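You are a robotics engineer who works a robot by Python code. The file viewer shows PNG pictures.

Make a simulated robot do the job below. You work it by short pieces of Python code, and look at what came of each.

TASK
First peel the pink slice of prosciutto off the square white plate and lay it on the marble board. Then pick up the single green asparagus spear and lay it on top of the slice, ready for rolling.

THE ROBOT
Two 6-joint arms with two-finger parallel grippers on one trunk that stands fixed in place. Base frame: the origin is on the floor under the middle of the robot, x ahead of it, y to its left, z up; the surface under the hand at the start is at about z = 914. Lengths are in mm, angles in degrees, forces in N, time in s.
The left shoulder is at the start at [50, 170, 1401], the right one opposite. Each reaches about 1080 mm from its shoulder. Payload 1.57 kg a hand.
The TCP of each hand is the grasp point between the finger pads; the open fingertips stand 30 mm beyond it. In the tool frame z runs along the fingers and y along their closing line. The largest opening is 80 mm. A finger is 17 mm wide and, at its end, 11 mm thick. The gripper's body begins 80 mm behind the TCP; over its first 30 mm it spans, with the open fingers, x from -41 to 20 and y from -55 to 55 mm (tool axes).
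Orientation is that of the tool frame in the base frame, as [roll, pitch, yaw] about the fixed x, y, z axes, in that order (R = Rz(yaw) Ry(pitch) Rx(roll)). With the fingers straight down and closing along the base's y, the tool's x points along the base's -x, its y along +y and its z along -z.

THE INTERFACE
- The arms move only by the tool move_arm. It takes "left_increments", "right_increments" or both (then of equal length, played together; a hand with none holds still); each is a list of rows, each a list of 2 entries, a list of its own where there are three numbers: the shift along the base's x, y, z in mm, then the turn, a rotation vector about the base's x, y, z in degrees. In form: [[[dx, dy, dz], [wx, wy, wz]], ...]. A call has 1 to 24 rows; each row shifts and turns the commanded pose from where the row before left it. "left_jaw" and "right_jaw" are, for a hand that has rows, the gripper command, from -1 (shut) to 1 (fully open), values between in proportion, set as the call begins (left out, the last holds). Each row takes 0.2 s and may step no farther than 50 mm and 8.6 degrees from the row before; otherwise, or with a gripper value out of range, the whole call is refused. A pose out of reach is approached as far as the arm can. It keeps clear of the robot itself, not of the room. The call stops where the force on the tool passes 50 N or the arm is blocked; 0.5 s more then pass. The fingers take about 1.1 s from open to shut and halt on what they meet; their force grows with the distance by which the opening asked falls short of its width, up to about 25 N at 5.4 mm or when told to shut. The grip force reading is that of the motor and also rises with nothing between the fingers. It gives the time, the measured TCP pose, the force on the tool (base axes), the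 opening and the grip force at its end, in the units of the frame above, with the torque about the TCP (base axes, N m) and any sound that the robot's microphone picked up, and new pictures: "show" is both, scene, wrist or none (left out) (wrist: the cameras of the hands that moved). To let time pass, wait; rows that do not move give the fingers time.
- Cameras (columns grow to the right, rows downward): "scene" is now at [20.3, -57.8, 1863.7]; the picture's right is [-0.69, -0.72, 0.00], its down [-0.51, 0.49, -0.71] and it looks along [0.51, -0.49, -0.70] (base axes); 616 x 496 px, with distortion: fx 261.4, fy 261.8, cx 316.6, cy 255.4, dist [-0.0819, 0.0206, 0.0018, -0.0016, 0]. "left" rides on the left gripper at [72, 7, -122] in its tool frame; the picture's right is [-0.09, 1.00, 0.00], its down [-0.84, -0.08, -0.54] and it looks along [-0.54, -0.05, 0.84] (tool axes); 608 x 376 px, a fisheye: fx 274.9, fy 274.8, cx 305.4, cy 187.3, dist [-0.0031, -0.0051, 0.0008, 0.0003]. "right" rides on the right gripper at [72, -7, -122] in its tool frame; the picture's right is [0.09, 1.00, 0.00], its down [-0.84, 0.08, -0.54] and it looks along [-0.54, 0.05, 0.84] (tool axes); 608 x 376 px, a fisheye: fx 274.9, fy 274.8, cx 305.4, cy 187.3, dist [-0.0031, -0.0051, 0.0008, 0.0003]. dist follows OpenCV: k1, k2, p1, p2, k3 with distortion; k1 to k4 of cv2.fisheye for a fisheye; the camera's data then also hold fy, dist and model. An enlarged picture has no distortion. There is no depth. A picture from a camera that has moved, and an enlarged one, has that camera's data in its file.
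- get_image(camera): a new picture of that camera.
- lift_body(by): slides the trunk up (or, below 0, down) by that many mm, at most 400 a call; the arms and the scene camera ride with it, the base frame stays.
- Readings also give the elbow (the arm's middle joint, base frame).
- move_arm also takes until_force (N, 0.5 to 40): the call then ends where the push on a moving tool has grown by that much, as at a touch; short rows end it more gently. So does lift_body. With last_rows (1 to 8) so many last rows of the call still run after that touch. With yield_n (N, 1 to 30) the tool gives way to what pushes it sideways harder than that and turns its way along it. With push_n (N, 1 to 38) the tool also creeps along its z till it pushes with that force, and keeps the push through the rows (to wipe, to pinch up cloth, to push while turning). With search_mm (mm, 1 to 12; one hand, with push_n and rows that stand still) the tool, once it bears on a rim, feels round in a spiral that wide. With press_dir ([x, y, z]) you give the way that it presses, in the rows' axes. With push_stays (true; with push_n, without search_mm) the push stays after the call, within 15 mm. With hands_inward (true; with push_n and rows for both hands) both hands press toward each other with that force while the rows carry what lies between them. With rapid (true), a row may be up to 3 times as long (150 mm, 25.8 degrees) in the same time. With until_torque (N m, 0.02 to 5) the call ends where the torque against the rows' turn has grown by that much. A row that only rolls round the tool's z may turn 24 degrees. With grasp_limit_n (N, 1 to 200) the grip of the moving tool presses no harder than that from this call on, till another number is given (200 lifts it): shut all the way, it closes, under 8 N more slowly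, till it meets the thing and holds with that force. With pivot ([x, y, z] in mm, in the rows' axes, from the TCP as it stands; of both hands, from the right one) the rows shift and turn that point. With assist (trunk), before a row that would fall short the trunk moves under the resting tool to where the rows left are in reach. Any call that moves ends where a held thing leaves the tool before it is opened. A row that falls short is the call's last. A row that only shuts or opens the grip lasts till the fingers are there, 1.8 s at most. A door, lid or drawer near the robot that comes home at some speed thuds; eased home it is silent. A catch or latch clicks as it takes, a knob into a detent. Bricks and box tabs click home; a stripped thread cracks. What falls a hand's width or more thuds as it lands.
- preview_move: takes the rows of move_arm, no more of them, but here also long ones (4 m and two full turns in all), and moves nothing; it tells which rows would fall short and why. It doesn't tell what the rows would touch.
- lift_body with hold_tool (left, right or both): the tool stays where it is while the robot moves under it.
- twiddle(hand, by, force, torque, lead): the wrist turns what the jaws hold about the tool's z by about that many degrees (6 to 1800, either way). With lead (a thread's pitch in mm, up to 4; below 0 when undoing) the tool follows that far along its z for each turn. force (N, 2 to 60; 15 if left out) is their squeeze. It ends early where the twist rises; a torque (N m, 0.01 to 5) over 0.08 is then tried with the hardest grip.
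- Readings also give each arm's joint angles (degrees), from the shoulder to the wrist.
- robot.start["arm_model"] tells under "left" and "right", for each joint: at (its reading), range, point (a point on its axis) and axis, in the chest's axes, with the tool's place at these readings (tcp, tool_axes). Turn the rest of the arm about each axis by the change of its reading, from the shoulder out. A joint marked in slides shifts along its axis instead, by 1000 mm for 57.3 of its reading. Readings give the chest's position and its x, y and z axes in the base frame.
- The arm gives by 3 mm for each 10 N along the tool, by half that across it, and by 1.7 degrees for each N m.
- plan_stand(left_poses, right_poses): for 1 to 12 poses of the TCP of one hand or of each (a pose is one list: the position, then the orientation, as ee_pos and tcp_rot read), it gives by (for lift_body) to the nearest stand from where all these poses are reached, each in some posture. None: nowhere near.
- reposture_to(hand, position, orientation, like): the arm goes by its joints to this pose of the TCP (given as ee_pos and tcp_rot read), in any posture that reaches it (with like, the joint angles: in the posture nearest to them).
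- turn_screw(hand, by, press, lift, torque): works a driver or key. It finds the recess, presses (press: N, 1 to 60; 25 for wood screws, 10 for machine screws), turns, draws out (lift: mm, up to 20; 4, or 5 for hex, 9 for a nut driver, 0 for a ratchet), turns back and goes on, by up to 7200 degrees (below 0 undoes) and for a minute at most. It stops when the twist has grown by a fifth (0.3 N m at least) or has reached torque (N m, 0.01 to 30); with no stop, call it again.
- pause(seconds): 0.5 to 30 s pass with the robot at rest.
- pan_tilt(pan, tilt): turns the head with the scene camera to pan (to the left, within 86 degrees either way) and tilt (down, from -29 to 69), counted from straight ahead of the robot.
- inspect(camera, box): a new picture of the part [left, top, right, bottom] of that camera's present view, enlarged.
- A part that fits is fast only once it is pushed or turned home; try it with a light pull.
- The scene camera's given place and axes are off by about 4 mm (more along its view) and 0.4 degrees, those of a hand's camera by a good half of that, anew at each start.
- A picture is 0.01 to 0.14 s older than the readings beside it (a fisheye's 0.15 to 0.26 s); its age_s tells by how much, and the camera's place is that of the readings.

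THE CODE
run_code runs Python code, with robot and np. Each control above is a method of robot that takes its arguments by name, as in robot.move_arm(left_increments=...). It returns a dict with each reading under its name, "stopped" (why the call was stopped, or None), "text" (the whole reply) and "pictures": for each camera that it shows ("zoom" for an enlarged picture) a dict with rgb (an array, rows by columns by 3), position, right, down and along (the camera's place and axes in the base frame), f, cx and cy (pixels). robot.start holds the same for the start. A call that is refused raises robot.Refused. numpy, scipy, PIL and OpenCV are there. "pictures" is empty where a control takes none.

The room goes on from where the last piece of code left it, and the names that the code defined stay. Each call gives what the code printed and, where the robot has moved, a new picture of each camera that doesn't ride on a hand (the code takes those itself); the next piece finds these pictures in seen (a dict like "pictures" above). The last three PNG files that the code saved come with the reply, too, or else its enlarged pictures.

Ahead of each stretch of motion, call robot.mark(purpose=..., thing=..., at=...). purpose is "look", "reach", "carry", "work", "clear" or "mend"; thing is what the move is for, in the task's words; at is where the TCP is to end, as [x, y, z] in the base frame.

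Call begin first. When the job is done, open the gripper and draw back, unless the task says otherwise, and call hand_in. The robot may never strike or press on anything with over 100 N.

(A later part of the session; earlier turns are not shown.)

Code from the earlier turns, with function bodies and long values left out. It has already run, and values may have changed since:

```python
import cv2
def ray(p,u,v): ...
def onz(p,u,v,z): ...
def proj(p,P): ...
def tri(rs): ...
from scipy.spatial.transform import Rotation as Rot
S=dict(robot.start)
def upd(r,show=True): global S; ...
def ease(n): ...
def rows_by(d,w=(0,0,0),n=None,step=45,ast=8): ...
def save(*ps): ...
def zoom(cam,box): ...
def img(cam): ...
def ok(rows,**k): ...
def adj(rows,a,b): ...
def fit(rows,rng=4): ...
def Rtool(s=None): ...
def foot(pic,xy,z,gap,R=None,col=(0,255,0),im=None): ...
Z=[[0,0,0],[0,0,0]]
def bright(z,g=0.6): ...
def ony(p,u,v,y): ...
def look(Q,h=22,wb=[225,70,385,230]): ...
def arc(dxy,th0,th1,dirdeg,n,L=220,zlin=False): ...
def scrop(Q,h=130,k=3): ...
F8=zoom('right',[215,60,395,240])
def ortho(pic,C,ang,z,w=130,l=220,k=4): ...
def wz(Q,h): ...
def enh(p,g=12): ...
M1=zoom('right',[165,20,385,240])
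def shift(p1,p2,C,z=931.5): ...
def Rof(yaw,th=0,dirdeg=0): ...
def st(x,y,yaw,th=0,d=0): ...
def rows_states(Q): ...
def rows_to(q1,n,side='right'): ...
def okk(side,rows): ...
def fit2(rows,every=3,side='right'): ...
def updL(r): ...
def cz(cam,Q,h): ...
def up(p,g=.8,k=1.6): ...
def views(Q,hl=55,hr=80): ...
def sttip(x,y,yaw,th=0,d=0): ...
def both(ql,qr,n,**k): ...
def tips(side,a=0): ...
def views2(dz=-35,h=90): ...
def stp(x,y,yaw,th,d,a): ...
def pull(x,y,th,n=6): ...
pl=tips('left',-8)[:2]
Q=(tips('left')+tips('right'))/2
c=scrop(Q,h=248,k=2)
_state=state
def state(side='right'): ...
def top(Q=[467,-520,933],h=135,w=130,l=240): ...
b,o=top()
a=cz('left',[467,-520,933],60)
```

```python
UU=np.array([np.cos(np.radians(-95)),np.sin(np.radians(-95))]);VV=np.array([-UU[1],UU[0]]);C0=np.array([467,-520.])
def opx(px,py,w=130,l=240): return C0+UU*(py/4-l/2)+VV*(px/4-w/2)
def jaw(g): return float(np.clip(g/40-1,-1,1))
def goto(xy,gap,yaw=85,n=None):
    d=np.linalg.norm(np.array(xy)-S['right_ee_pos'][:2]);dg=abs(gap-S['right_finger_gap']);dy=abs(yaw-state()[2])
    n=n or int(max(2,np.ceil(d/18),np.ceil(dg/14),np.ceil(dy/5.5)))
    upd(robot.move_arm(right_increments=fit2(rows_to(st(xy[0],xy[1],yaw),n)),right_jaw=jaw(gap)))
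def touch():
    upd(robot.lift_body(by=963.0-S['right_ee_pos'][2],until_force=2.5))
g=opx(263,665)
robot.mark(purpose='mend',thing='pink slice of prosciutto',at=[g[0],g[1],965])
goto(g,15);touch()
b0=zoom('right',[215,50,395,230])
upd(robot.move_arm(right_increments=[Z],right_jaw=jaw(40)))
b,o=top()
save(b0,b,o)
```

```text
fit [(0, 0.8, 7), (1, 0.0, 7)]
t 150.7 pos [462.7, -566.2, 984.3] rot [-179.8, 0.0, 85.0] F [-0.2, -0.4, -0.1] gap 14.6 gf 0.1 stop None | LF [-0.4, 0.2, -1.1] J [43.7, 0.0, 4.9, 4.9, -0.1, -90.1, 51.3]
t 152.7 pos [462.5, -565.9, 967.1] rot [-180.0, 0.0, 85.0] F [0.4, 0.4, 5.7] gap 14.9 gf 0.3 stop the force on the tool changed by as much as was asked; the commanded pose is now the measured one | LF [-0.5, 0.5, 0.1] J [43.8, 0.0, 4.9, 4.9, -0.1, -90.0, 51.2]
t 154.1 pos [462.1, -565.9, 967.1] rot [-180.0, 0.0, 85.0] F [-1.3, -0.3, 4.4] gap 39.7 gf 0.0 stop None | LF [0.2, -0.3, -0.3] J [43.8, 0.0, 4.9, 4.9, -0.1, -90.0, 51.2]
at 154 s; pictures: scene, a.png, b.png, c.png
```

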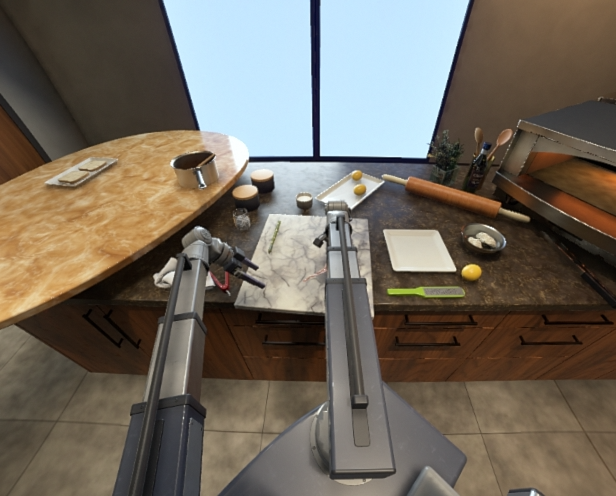

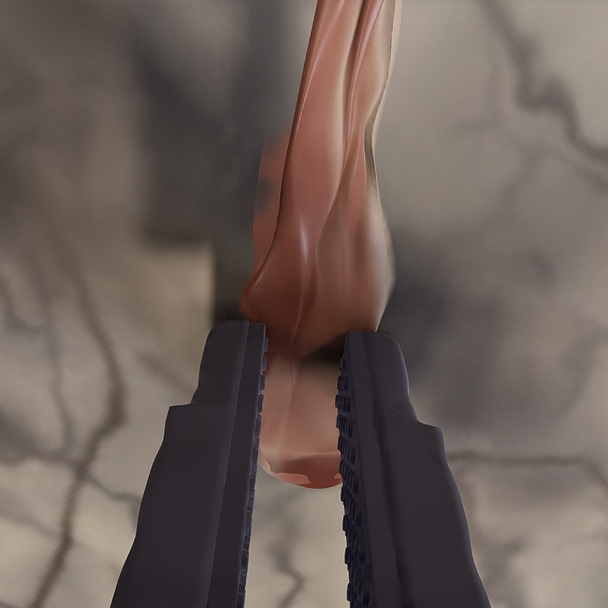

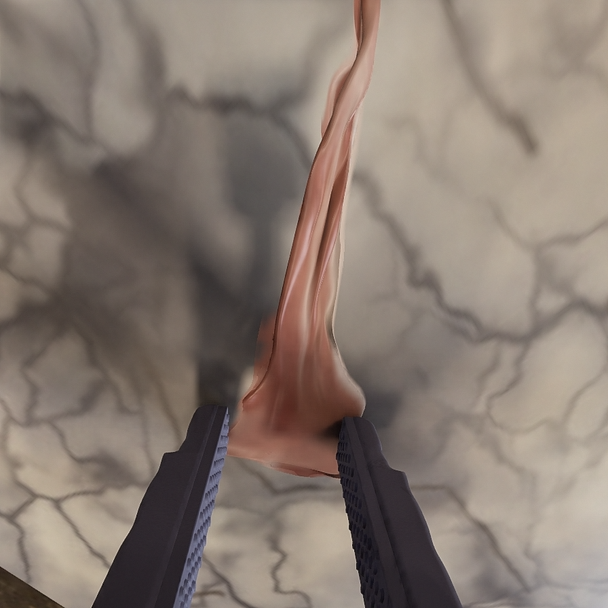

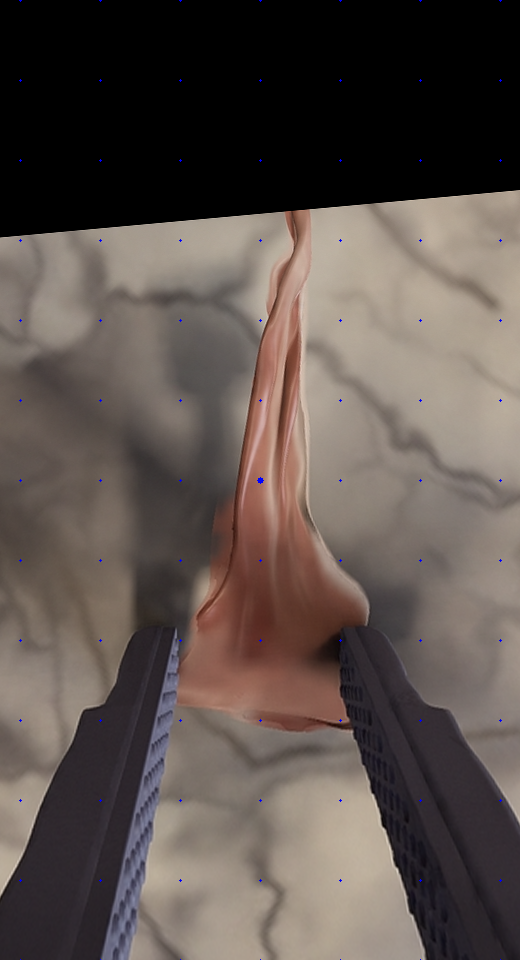

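```python
upd(robot.move_arm(right_increments=[Z],right_jaw=jaw(54)))
b,o=top();a=cz('left',[467,-520,933],55)
save(zoom('right',[205,40,405,240]),o,up(a,.9,1.2))
```

```text
t 155.4 pos [462.0, -565.9, 967.1] rot [-180.0, 0.0, 85.0] F [-0.3, 1.0, 4.4] gap 53.2 gf 0.0 stop None | LF [-0.3, -0.7, 0.1] J [43.8, 0.0, 4.9, 4.9, 0.0, -89.9, 51.2]
at 155 s; pictures: scene, a.png, b.png, c.png
```

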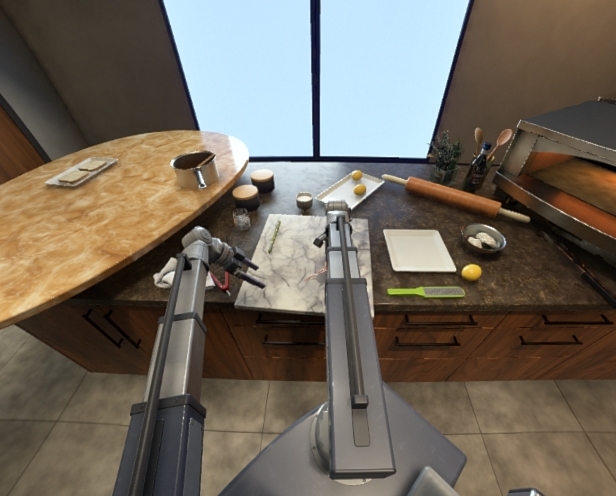

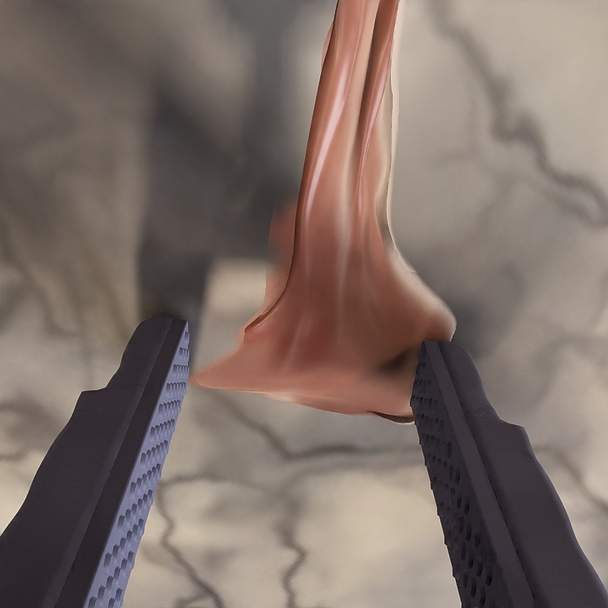

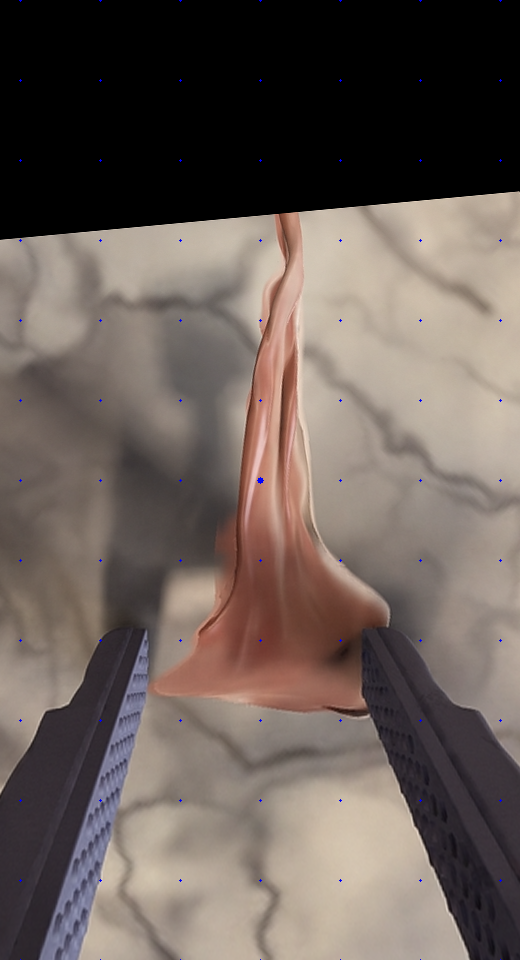

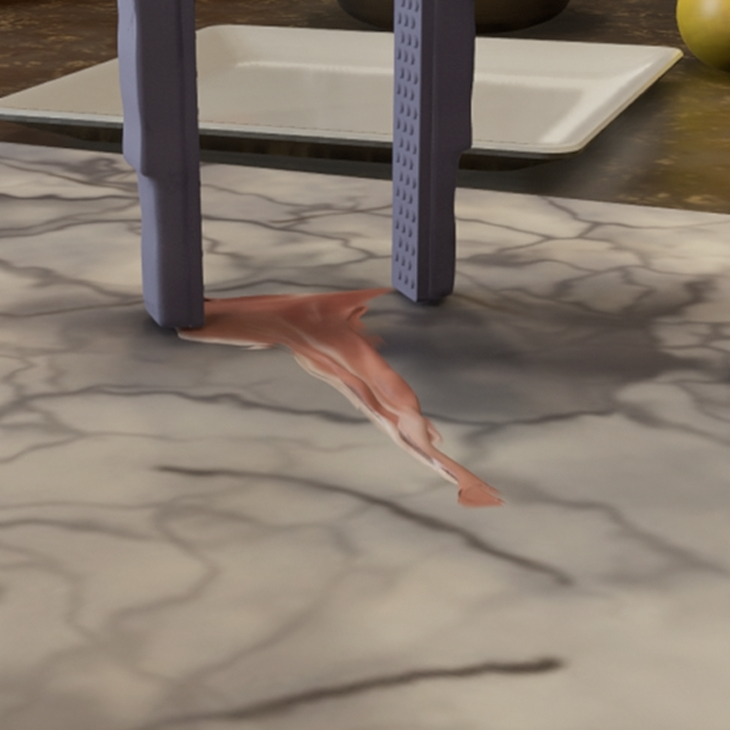

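```python
def mask(o):
    r,g_,b_=[o[...,i].astype(float) for i in range(3)]
    m=((r-g_)>0.16*r)&(r>50)&(r>b_)
    return cv2.morphologyEx(m.astype('u1'),cv2.MORPH_CLOSE,np.ones((9,9)))
def spread(px,py,g0,g1,yaw=85,lift=13):
    g=opx(px,py)
    robot.mark(purpose='mend',thing='pink slice of prosciutto',at=[g[0],g[1],966])
    if S['right_ee_pos'][2]<972: upd(robot.lift_body(by=lift),False)
    goto(g,g0,yaw);touch()
    b0,o0=top()
    upd(robot.move_arm(right_increments=[Z],right_jaw=jaw(g1)))
    b,o=top();a=cz('left',[467,-520,933],55)
    print('area',mask(o0).sum()/16,mask(o).sum()/16)
    save(np.hstack([o0,o]),up(a,.9,1.2));return b,o,a
b,o,a=spread(278,572,13,42)
```

```text
fit [(0, 0.0, 7), (2, 0.0, 7)]
t 157.8 pos [469.6, -542.3, 978.9] rot [179.8, 0.1, 85.0] F [-0.2, 0.0, -0.4] gap 29.7 gf 0.0 stop None | LF [0.3, -0.3, -0.4] J [41.5, 0.0, 4.6, 4.6, 0.0, -89.8, 53.5]
t 159.4 pos [469.5, -541.8, 965.4] rot [-179.9, -0.2, 85.1] F [1.0, -0.9, 7.9] gap 12.4 gf 0.2 stop the force on the tool changed by as much as was asked; the commanded pose is now the measured one | LF [0.5, -0.5, 0.3] J [41.5, 0.0, 4.6, 4.6, 0.0, -90.2, 53.5]
t 160.8 pos [469.5, -541.8, 965.4] rot [-179.8, -0.3, 85.1] F [0.3, -0.8, 6.3] gap 41.1 gf 0.0 stop None | LF [-0.2, 1.1, -0.2] J [41.5, 0.0, 4.6, 4.6, 0.0, -90.3, 53.5]
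area 1952.5625 3382.25
at 161 s; pictures: scene, a.png, b.png
```

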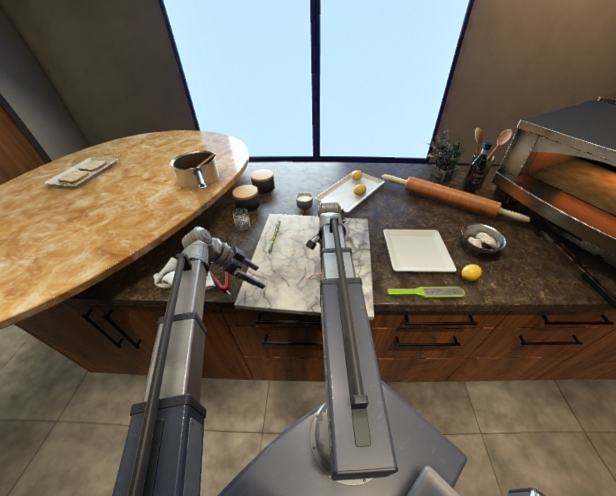

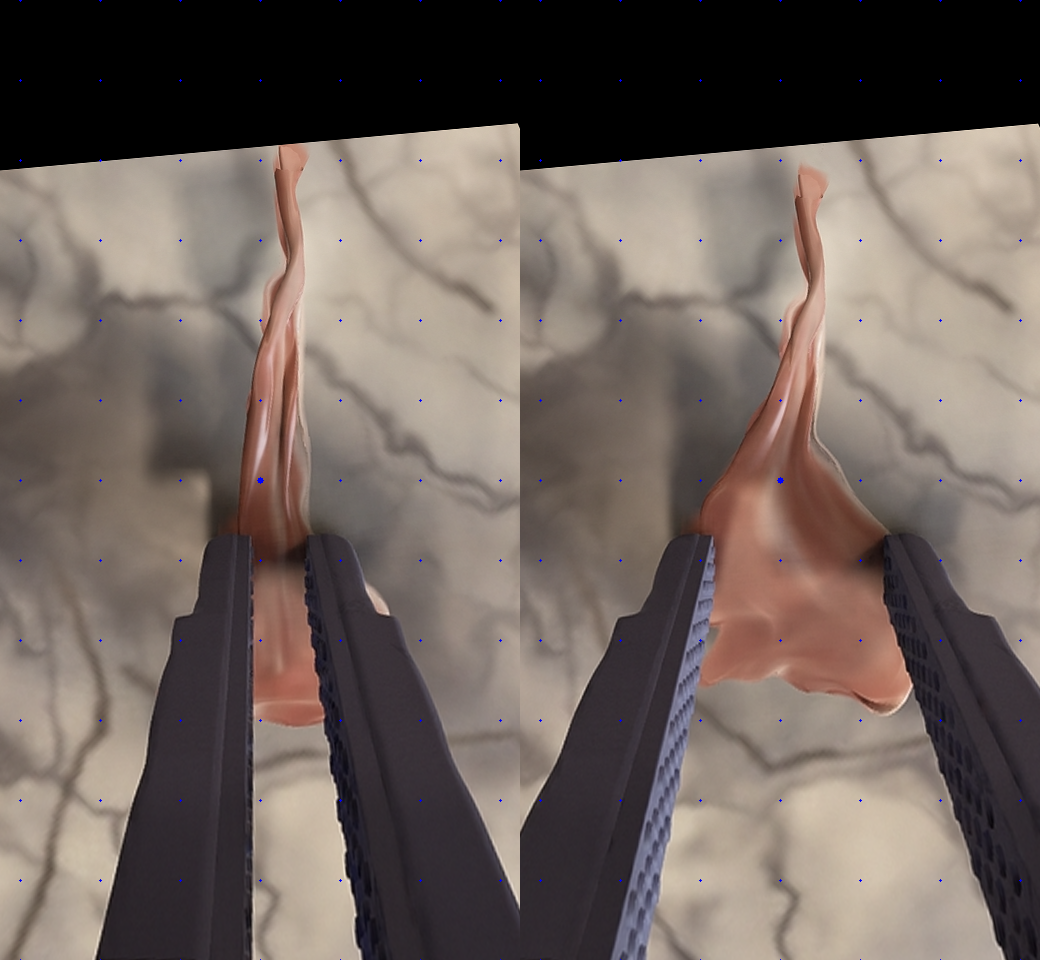

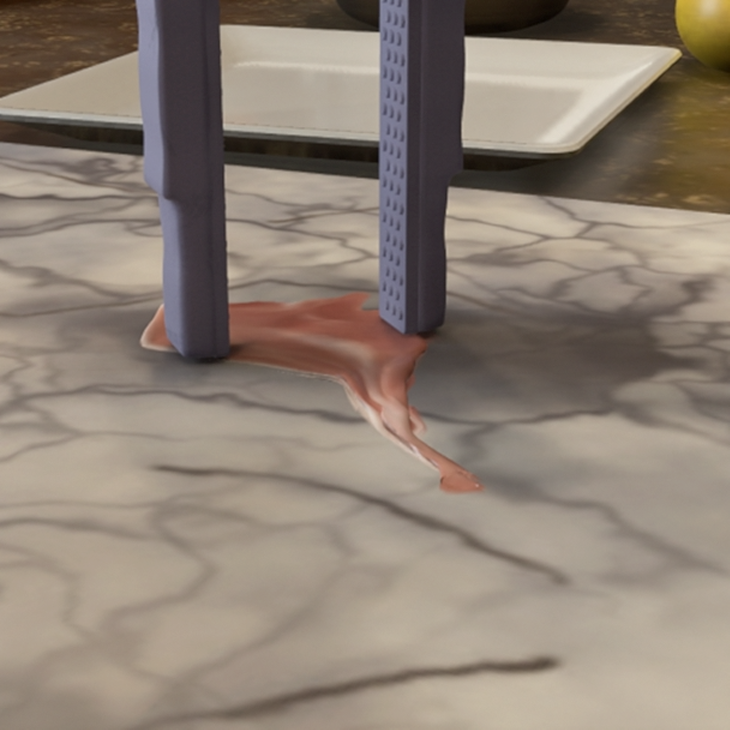

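```python
def goto(xy,gap,yaw=85,n=None):
    d=np.linalg.norm(np.array(xy)-S['right_ee_pos'][:2]);dg=abs(gap-S['right_finger_gap']);dy=abs(yaw-state()[2])
    n=n or int(max(2,np.ceil(d/18),np.ceil(dg/8),np.ceil(dy/5.5)))
    upd(robot.move_arm(right_increments=fit2(rows_to(st(xy[0],xy[1],yaw),n)),right_jaw=jaw(gap)))
b,o,a=spread(264,458,16,50)
```

```text
fit [(0, 0.0, 7), (3, 0.0, 7)]
t 163.4 pos [467.7, -514.4, 977.8] rot [179.9, -0.1, 85.0] F [0.3, 0.0, -0.3] gap 18.9 gf 0.1 stop None | LF [1.2, 0.8, -0.4] J [39.5, 0.0, 4.0, 4.0, 0.1, -89.9, 55.5]
t 165.0 pos [466.3, -513.7, 965.4] rot [180.0, -0.2, 85.0] F [1.6, -1.0, 8.6] gap 14.8 gf 0.0 stop the force on the tool changed by as much as was asked; the commanded pose is now the measured one | LF [-0.5, -1.0, 0.2] J [39.5, 0.0, 4.0, 4.0, 0.0, -90.0, 55.5]
t 166.4 pos [466.4, -514.1, 965.3] rot [-179.8, -0.1, 84.9] F [1.1, -0.7, 8.4] gap 50.0 gf 0.0 stop None | LF [-0.4, -0.4, 0.6] J [39.5, 0.0, 4.1, 4.1, 0.0, -90.2, 55.5]
area 2049.6875 3925.4375
at 166 s; pictures: scene, a.png, b.png
```

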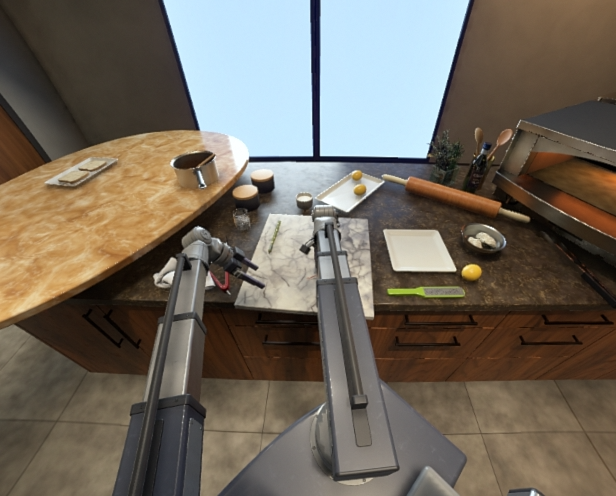

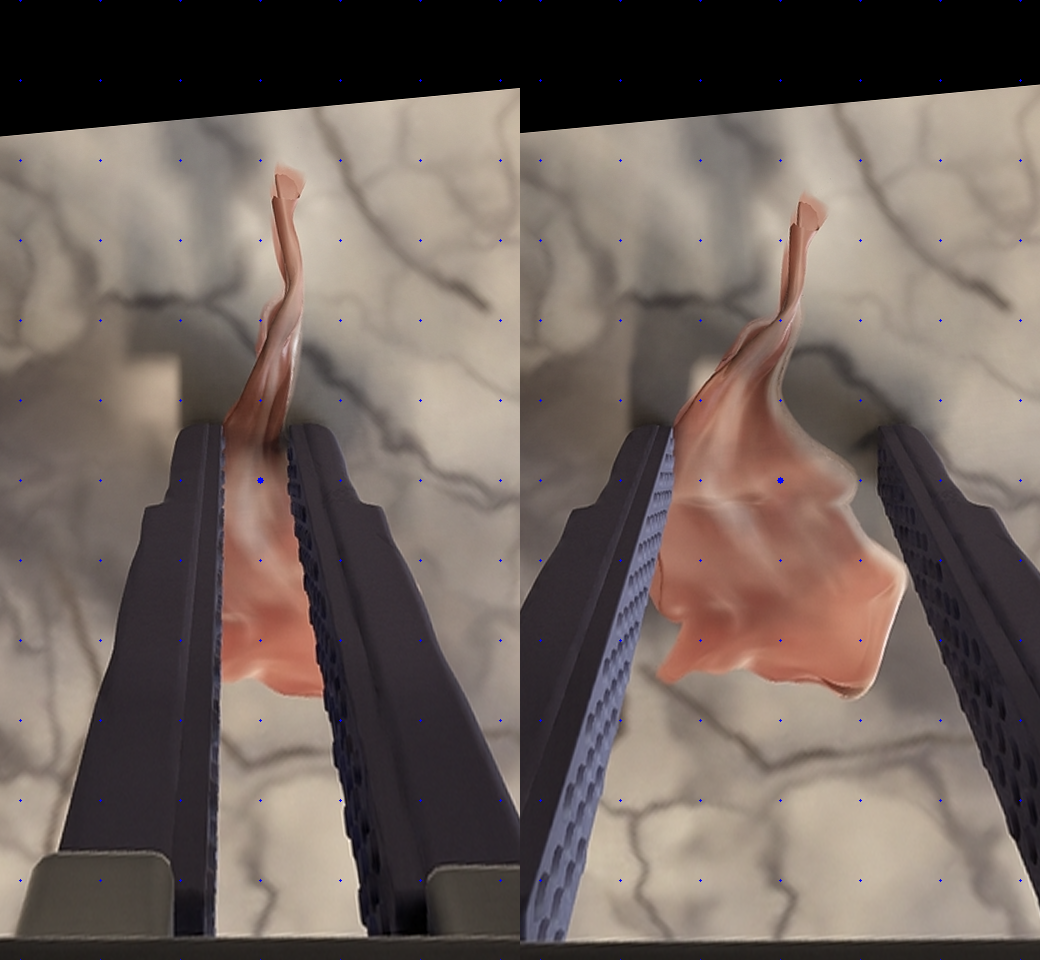

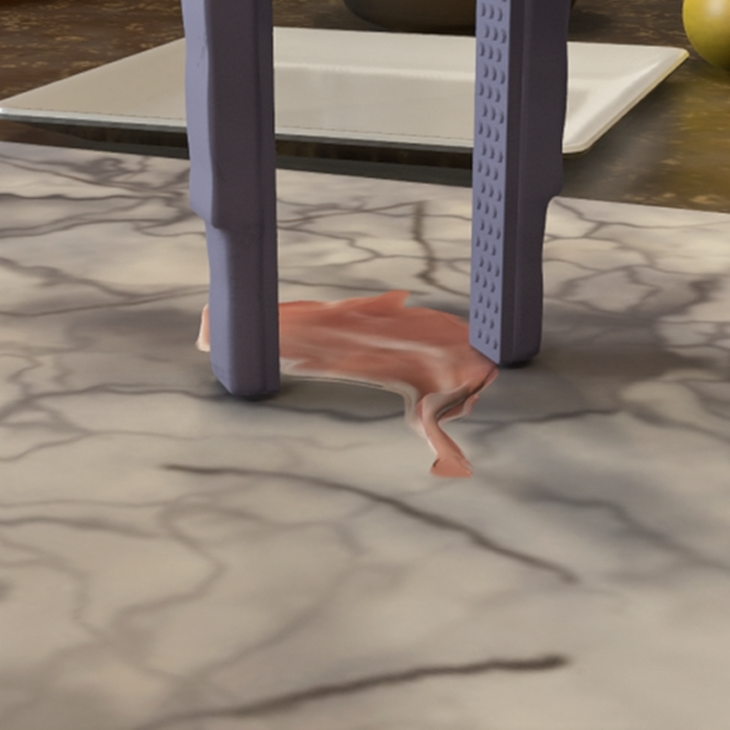

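```python
b,o,a=spread(224,392,8,40,yaw=70)
```

```text
fit [(0, -0.4, 8), (3, 0.4, 6), (5, 0.8, 7)]
t 168.9 pos [459.3, -498.0, 978.8] rot [179.8, -0.1, 69.9] F [-0.8, 0.1, -0.3] gap 31.2 gf 0.0 stop None | LF [-0.3, 0.7, -0.4] J [38.7, 0.0, 3.5, 3.5, 0.1, -89.8, 71.4]
t 170.5 pos [459.1, -498.1, 965.1] rot [-179.7, 0.0, 69.8] F [1.1, -1.9, 8.2] gap 7.1 gf 0.7 stop the force on the tool changed by as much as was asked; the commanded pose is now the measured one | LF [0.1, 0.5, -0.1] J [38.6, 0.0, 3.6, 3.6, -0.2, -90.3, 71.5]
t 172.0 pos [458.8, -498.7, 965.7] rot [-179.7, 0.0, 69.8] F [0.5, 0.3, 7.0] gap 39.8 gf 0.1 stop None | LF [-0.2, 0.1, 0.3] J [38.6, 0.0, 3.6, 3.6, -0.1, -90.3, 71.4]
area 1744.25 3673.625
at 172 s; pictures: scene, a.png, b.png
```

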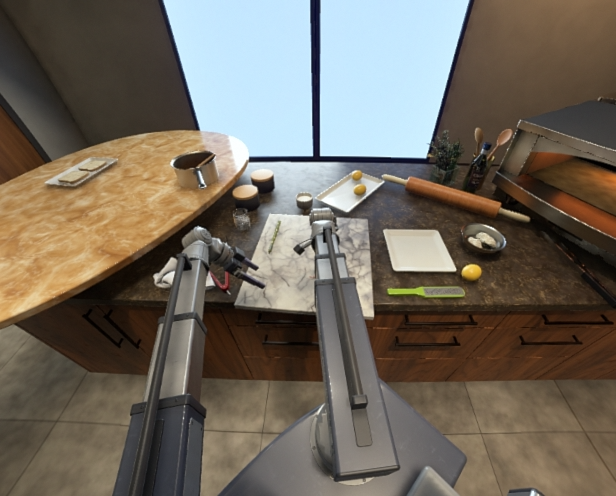

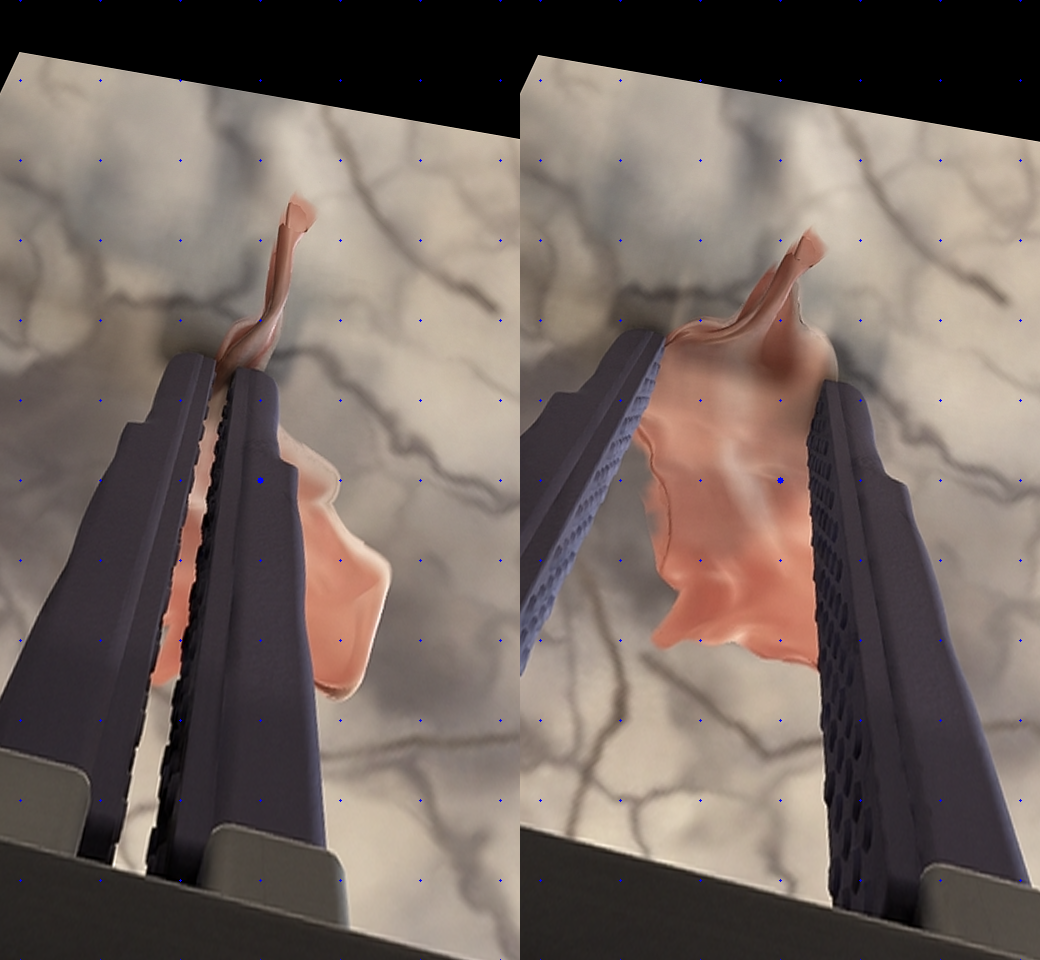

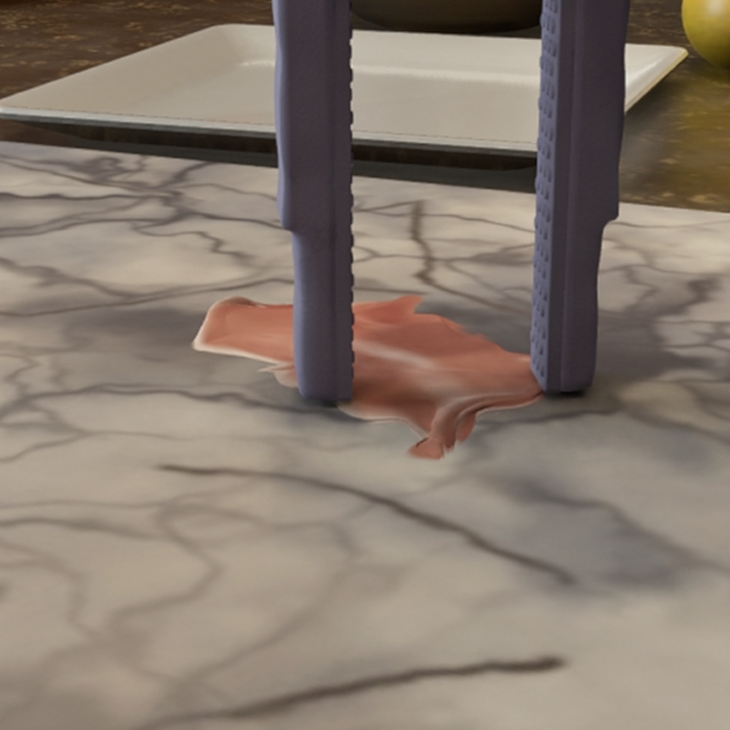

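```python
robot.mark(purpose='mend',thing='pink slice of prosciutto',at=[463,-560,968])
upd(robot.lift_body(by=10))
g=opx(255,628)
upd(robot.move_arm(right_increments=fit2(rows_to(stp(g[0],g[1],80,20,80,-8.5),8)),right_jaw=jaw(36)))
b,o=top();a=cz('left',[467,-520,933],55)
save(np.hstack([o,ortho(a,[467,-520],-95,934,w=130,l=240)]),b)
print(mask(o).sum()/16)
```

```text
t 172.7 pos [459.1, -496.9, 976.2] rot [-179.7, 0.0, 69.8] F [-0.2, 0.4, 0.3] gap 40.2 gf 0.0 stop None | LF [-0.7, -0.1, -0.5] J [38.6, 0.0, 3.6, 3.6, -0.1, -90.3, 71.4]
fit [(0, 0.0, 7), (3, 0.0, 7), (6, 0.8, 7), (7, -1.1, 8)]
t 174.6 pos [462.3, -561.8, 987.7] rot [179.9, -19.8, 80.0] F [-0.3, 0.0, 0.0] gap 36.2 gf 0.0 stop None | LF [-0.1, 0.1, 0.2] J [49.2, 0.0, 6.0, 6.0, 15.6, -102.3, 52.5]
4807.25
at 175 s; pictures: scene, a.png, b.png
```

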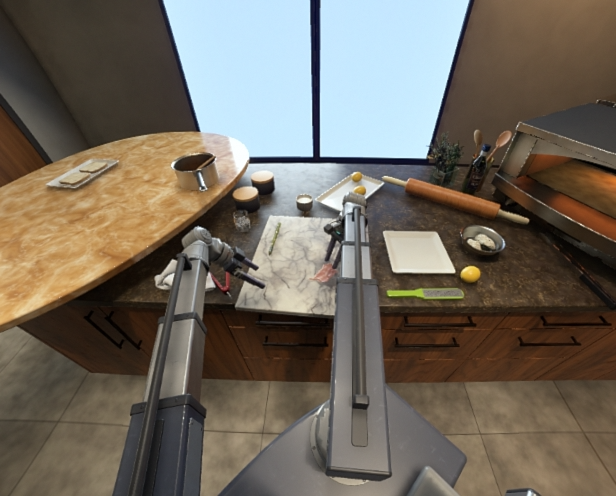

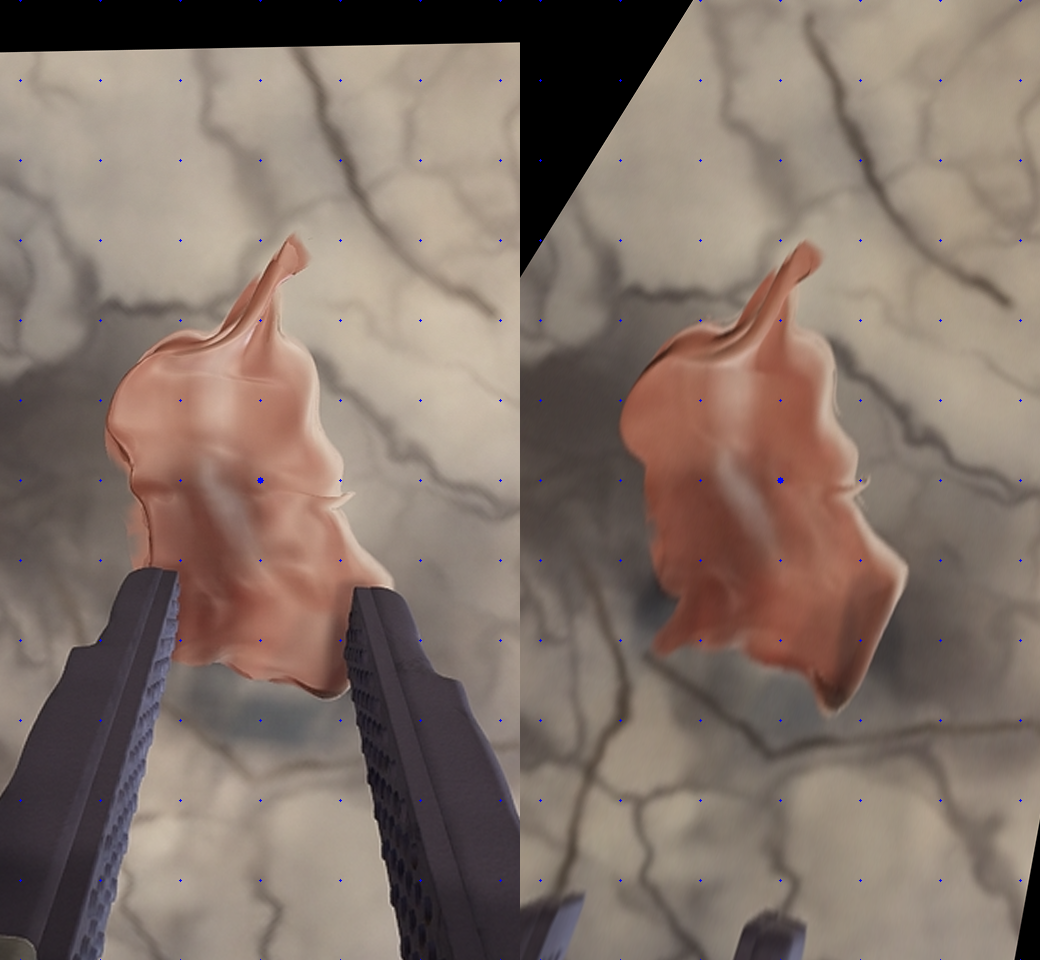

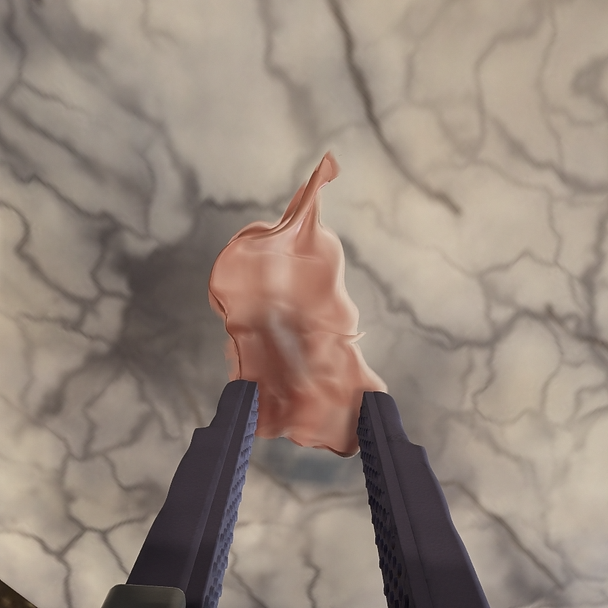

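```python
gl=opx(219,385);gr=opx(258,632)
robot.mark(purpose='mend',thing='pink slice of prosciutto',at=[gl[0],gl[1],966])
both(stp(gl[0],gl[1],90,20,-90,8.5),stp(gr[0],gr[1],76,20,76,-8.5),12,left_jaw=jaw(27),right_jaw=jaw(30))
print(tips('left',8.5),tips('right',-8.5),state('left'),state('right'))
def prints(o):
    o=o.copy()
    for side,a_ in (('left',8.5),('right',-8.5)):
        R=Rot.from_euler('xyz',S[side+'_tcp_rot'],degrees=True);g=S[side+'_finger_gap']/2
        for s_ in (-1,1):
            pts=[]
            for y in (g,g+11):
                P=np.array(S[side+'_ee_pos'])+R.apply([a_,s_*y,31]);d=P[:2]-C0
                pts.append((int((d@VV+65)*4),int((d@UU+120)*4)))
            cv2.line(o,pts[0],pts[1],(0,255,0),2)
    return o
b,o2=top();save(np.hstack([prints(o),prints(o2)]),img('right'))
```

```text
fit [(0, -0.4, 8), (3, 0.8, 7), (6, 0.8, 7), (9, -0.8, 7), (11, 0.0, 7)]
fit [(0, 0.0, 9), (3, -0.1, 9), (6, 0.0, 9), (9, 0.0, 9), (11, -0.5, 10)]
every row is in reach
t 177.6 L pos [459.8, -495.1, 987.7] rot [179.8, 19.9, 89.8] F [0.6, 0.5, -0.2] gap 27.1 gf 0.1 stop None J [-55.2, 0.0, 9.0, 9.1, 11.5, -73.6, -36.5] | R [461.2, -558.2, 988.4] [0.0, 0.2, -0.6] 29.9
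[ 459.9 -497.3  956.6] [ 461.7 -555.8  957.3] [ 459.8 -495.1   89.8    0.1  -19.9] [ 461.2 -558.2   76.2    4.6   19.8]
at 178 s; pictures: scene, a.png, b.png
```

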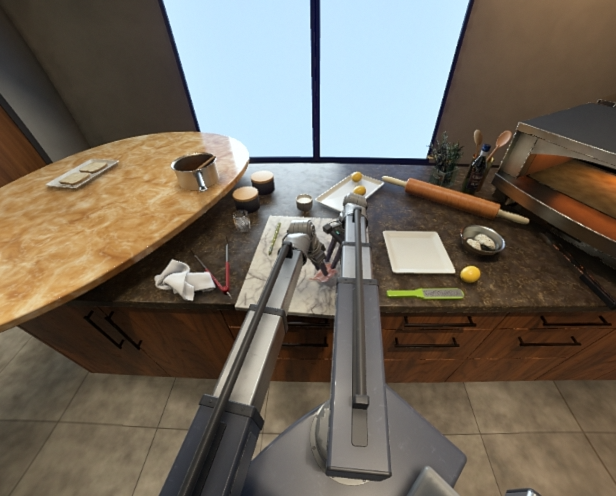

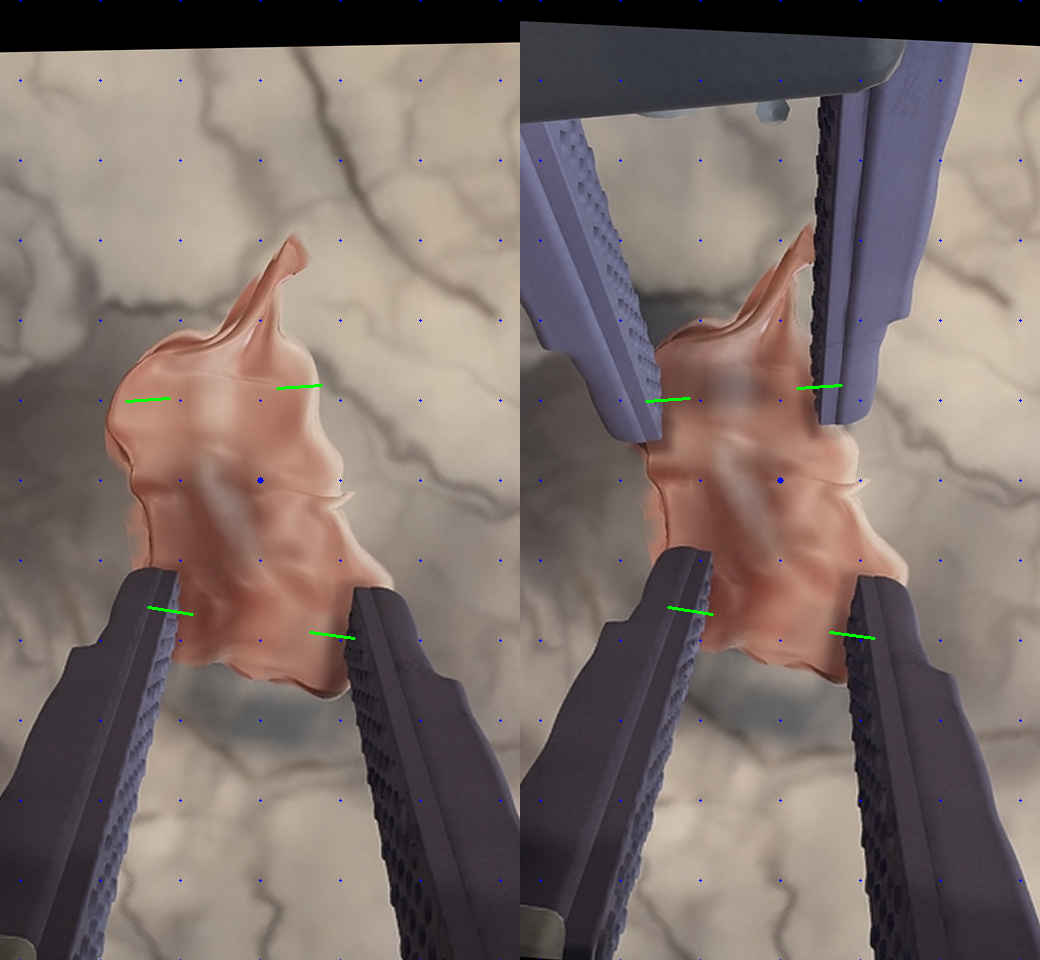

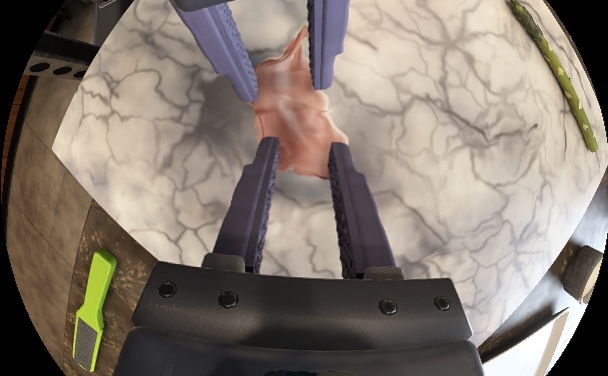

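```python
updL(robot.lift_body(by=-24,until_force=3))
print(tips('left',8.5),tips('right',-8.5),S['left_ft_torque'],S['right_ft_torque'])
b,o=top();save(o)
```

```text
t 179.8 L pos [459.5, -494.0, 966.3] rot [179.9, 19.9, 89.8] F [0.1, -0.4, 2.0] gap 27.0 gf 0.1 stop the force on the tool changed by as much as was asked; the commanded pose is now the measured one J [-55.2, 0.0, 9.0, 9.1, 11.6, -73.6, -36.5] | R [461.1, -557.8, 966.3] [0.8, 0.6, 1.4] 29.9
[ 459.5 -496.2  935.2] [ 461.6 -555.4  935.2] [-0.01, 0.04, 0.04] [-0.03, -0.02, -0.02]
at 180 s; pictures: scene, a.png
```

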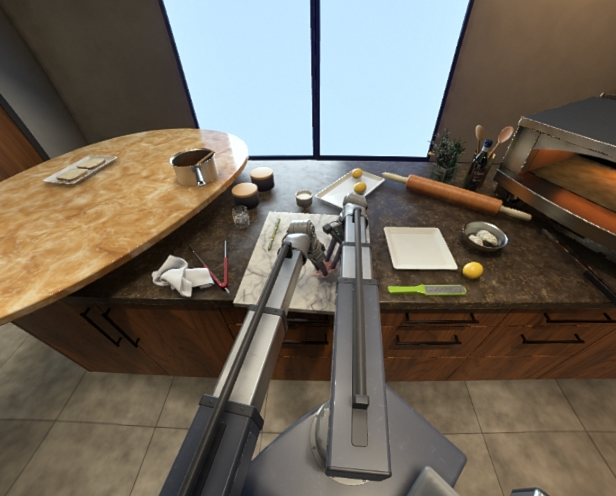

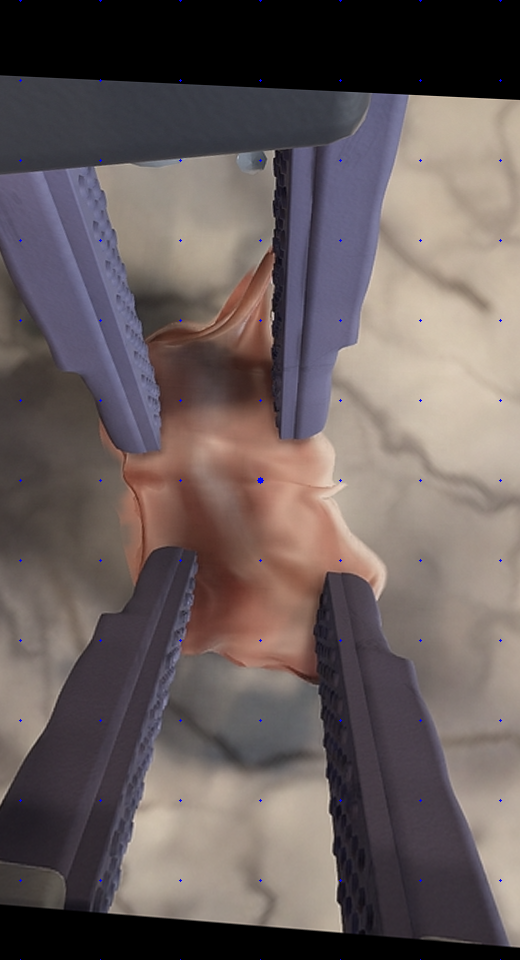

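```python
updL(robot.lift_body(by=-1.5))
AX=np.array([np.cos(np.radians(-88)),np.sin(np.radians(-88))])
def four(dl,dr_,gl_,gr_,n=4):
    rl=fit2(rows_by([*(-AX*dl),0],n=n),side='left');rr=fit2(rows_by([*(AX*dr_),0],n=n))
    updL(robot.move_arm(left_increments=rl,right_increments=rr,left_jaw=jaw(gl_),right_jaw=jaw(gr_)))
    b,o=top();c=scrop([465,-525,935],h=248,k=2);save(o,c);return b,o
b,o=four(14,14,38,41)
```

```text
t 180.4 L pos [459.5, -494.0, 966.2] rot [179.8, 20.1, 90.0] F [1.5, 1.4, 12.0] gap 27.0 gf 0.0 stop None J [-55.2, 0.0, 9.0, 9.1, 11.6, -73.5, -36.5] | R [461.0, -558.2, 966.1] [-0.3, 0.9, 6.4] 30.2
fit [(0, -0.4, 8), (3, 0.8, 7)]
fit [(0, -0.4, 8), (3, 0.8, 7)]
t 181.5 L pos [456.2, -481.8, 966.5] rot [179.7, 20.4, 90.0] F [1.1, -3.3, 6.4] gap 37.3 gf 0.0 stop None J [-54.7, 0.0, 8.7, 8.7, 12.0, -73.3, -36.9] | R [462.0, -570.2, 966.3] [-0.7, 3.3, 7.4] 40.2
at 182 s; pictures: scene, a.png, b.png
```

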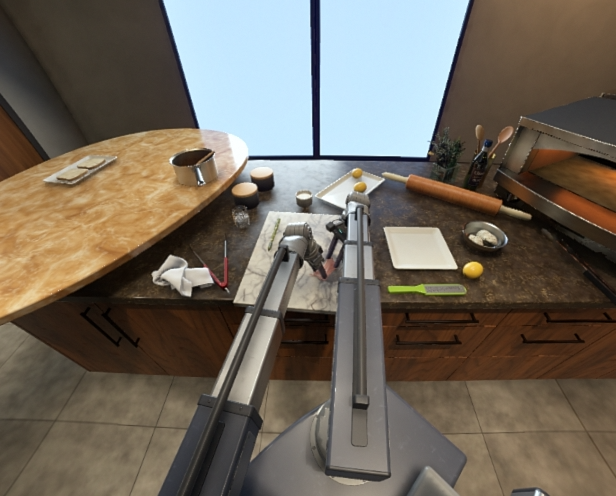

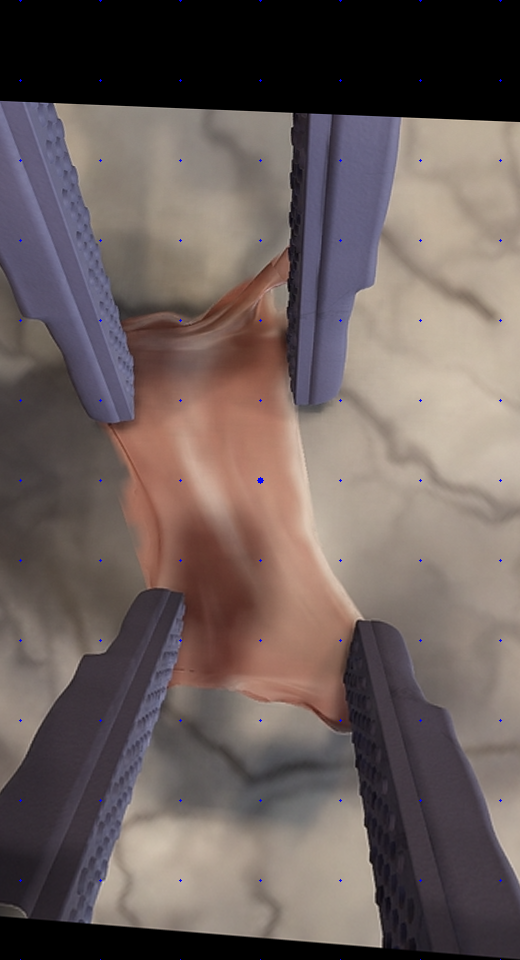

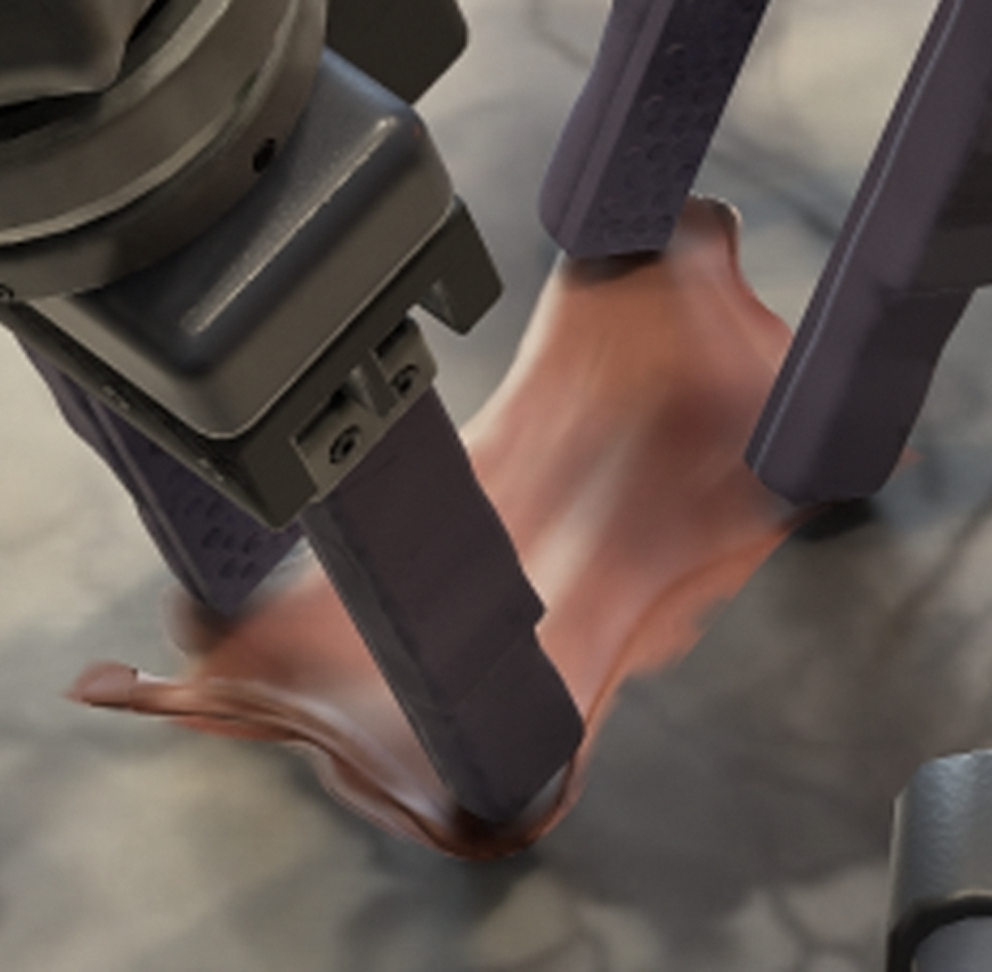

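```python
b,o=four(10,10,46,49)
```

```text
fit [(0, -0.4, 8), (3, 0.4, 8)]
fit [(0, 0.4, 8), (3, -0.4, 6)]
t 182.6 L pos [456.7, -472.8, 966.7] rot [179.6, 20.5, 90.3] F [2.3, -5.7, 6.1] gap 46.2 gf 0.1 stop None J [-54.3, 0.0, 8.4, 8.5, 11.9, -73.1, -37.0] | R [461.3, -579.9, 965.9] [-2.3, 4.9, 7.6] 48.6
at 183 s; pictures: scene, a.png, b.png
```

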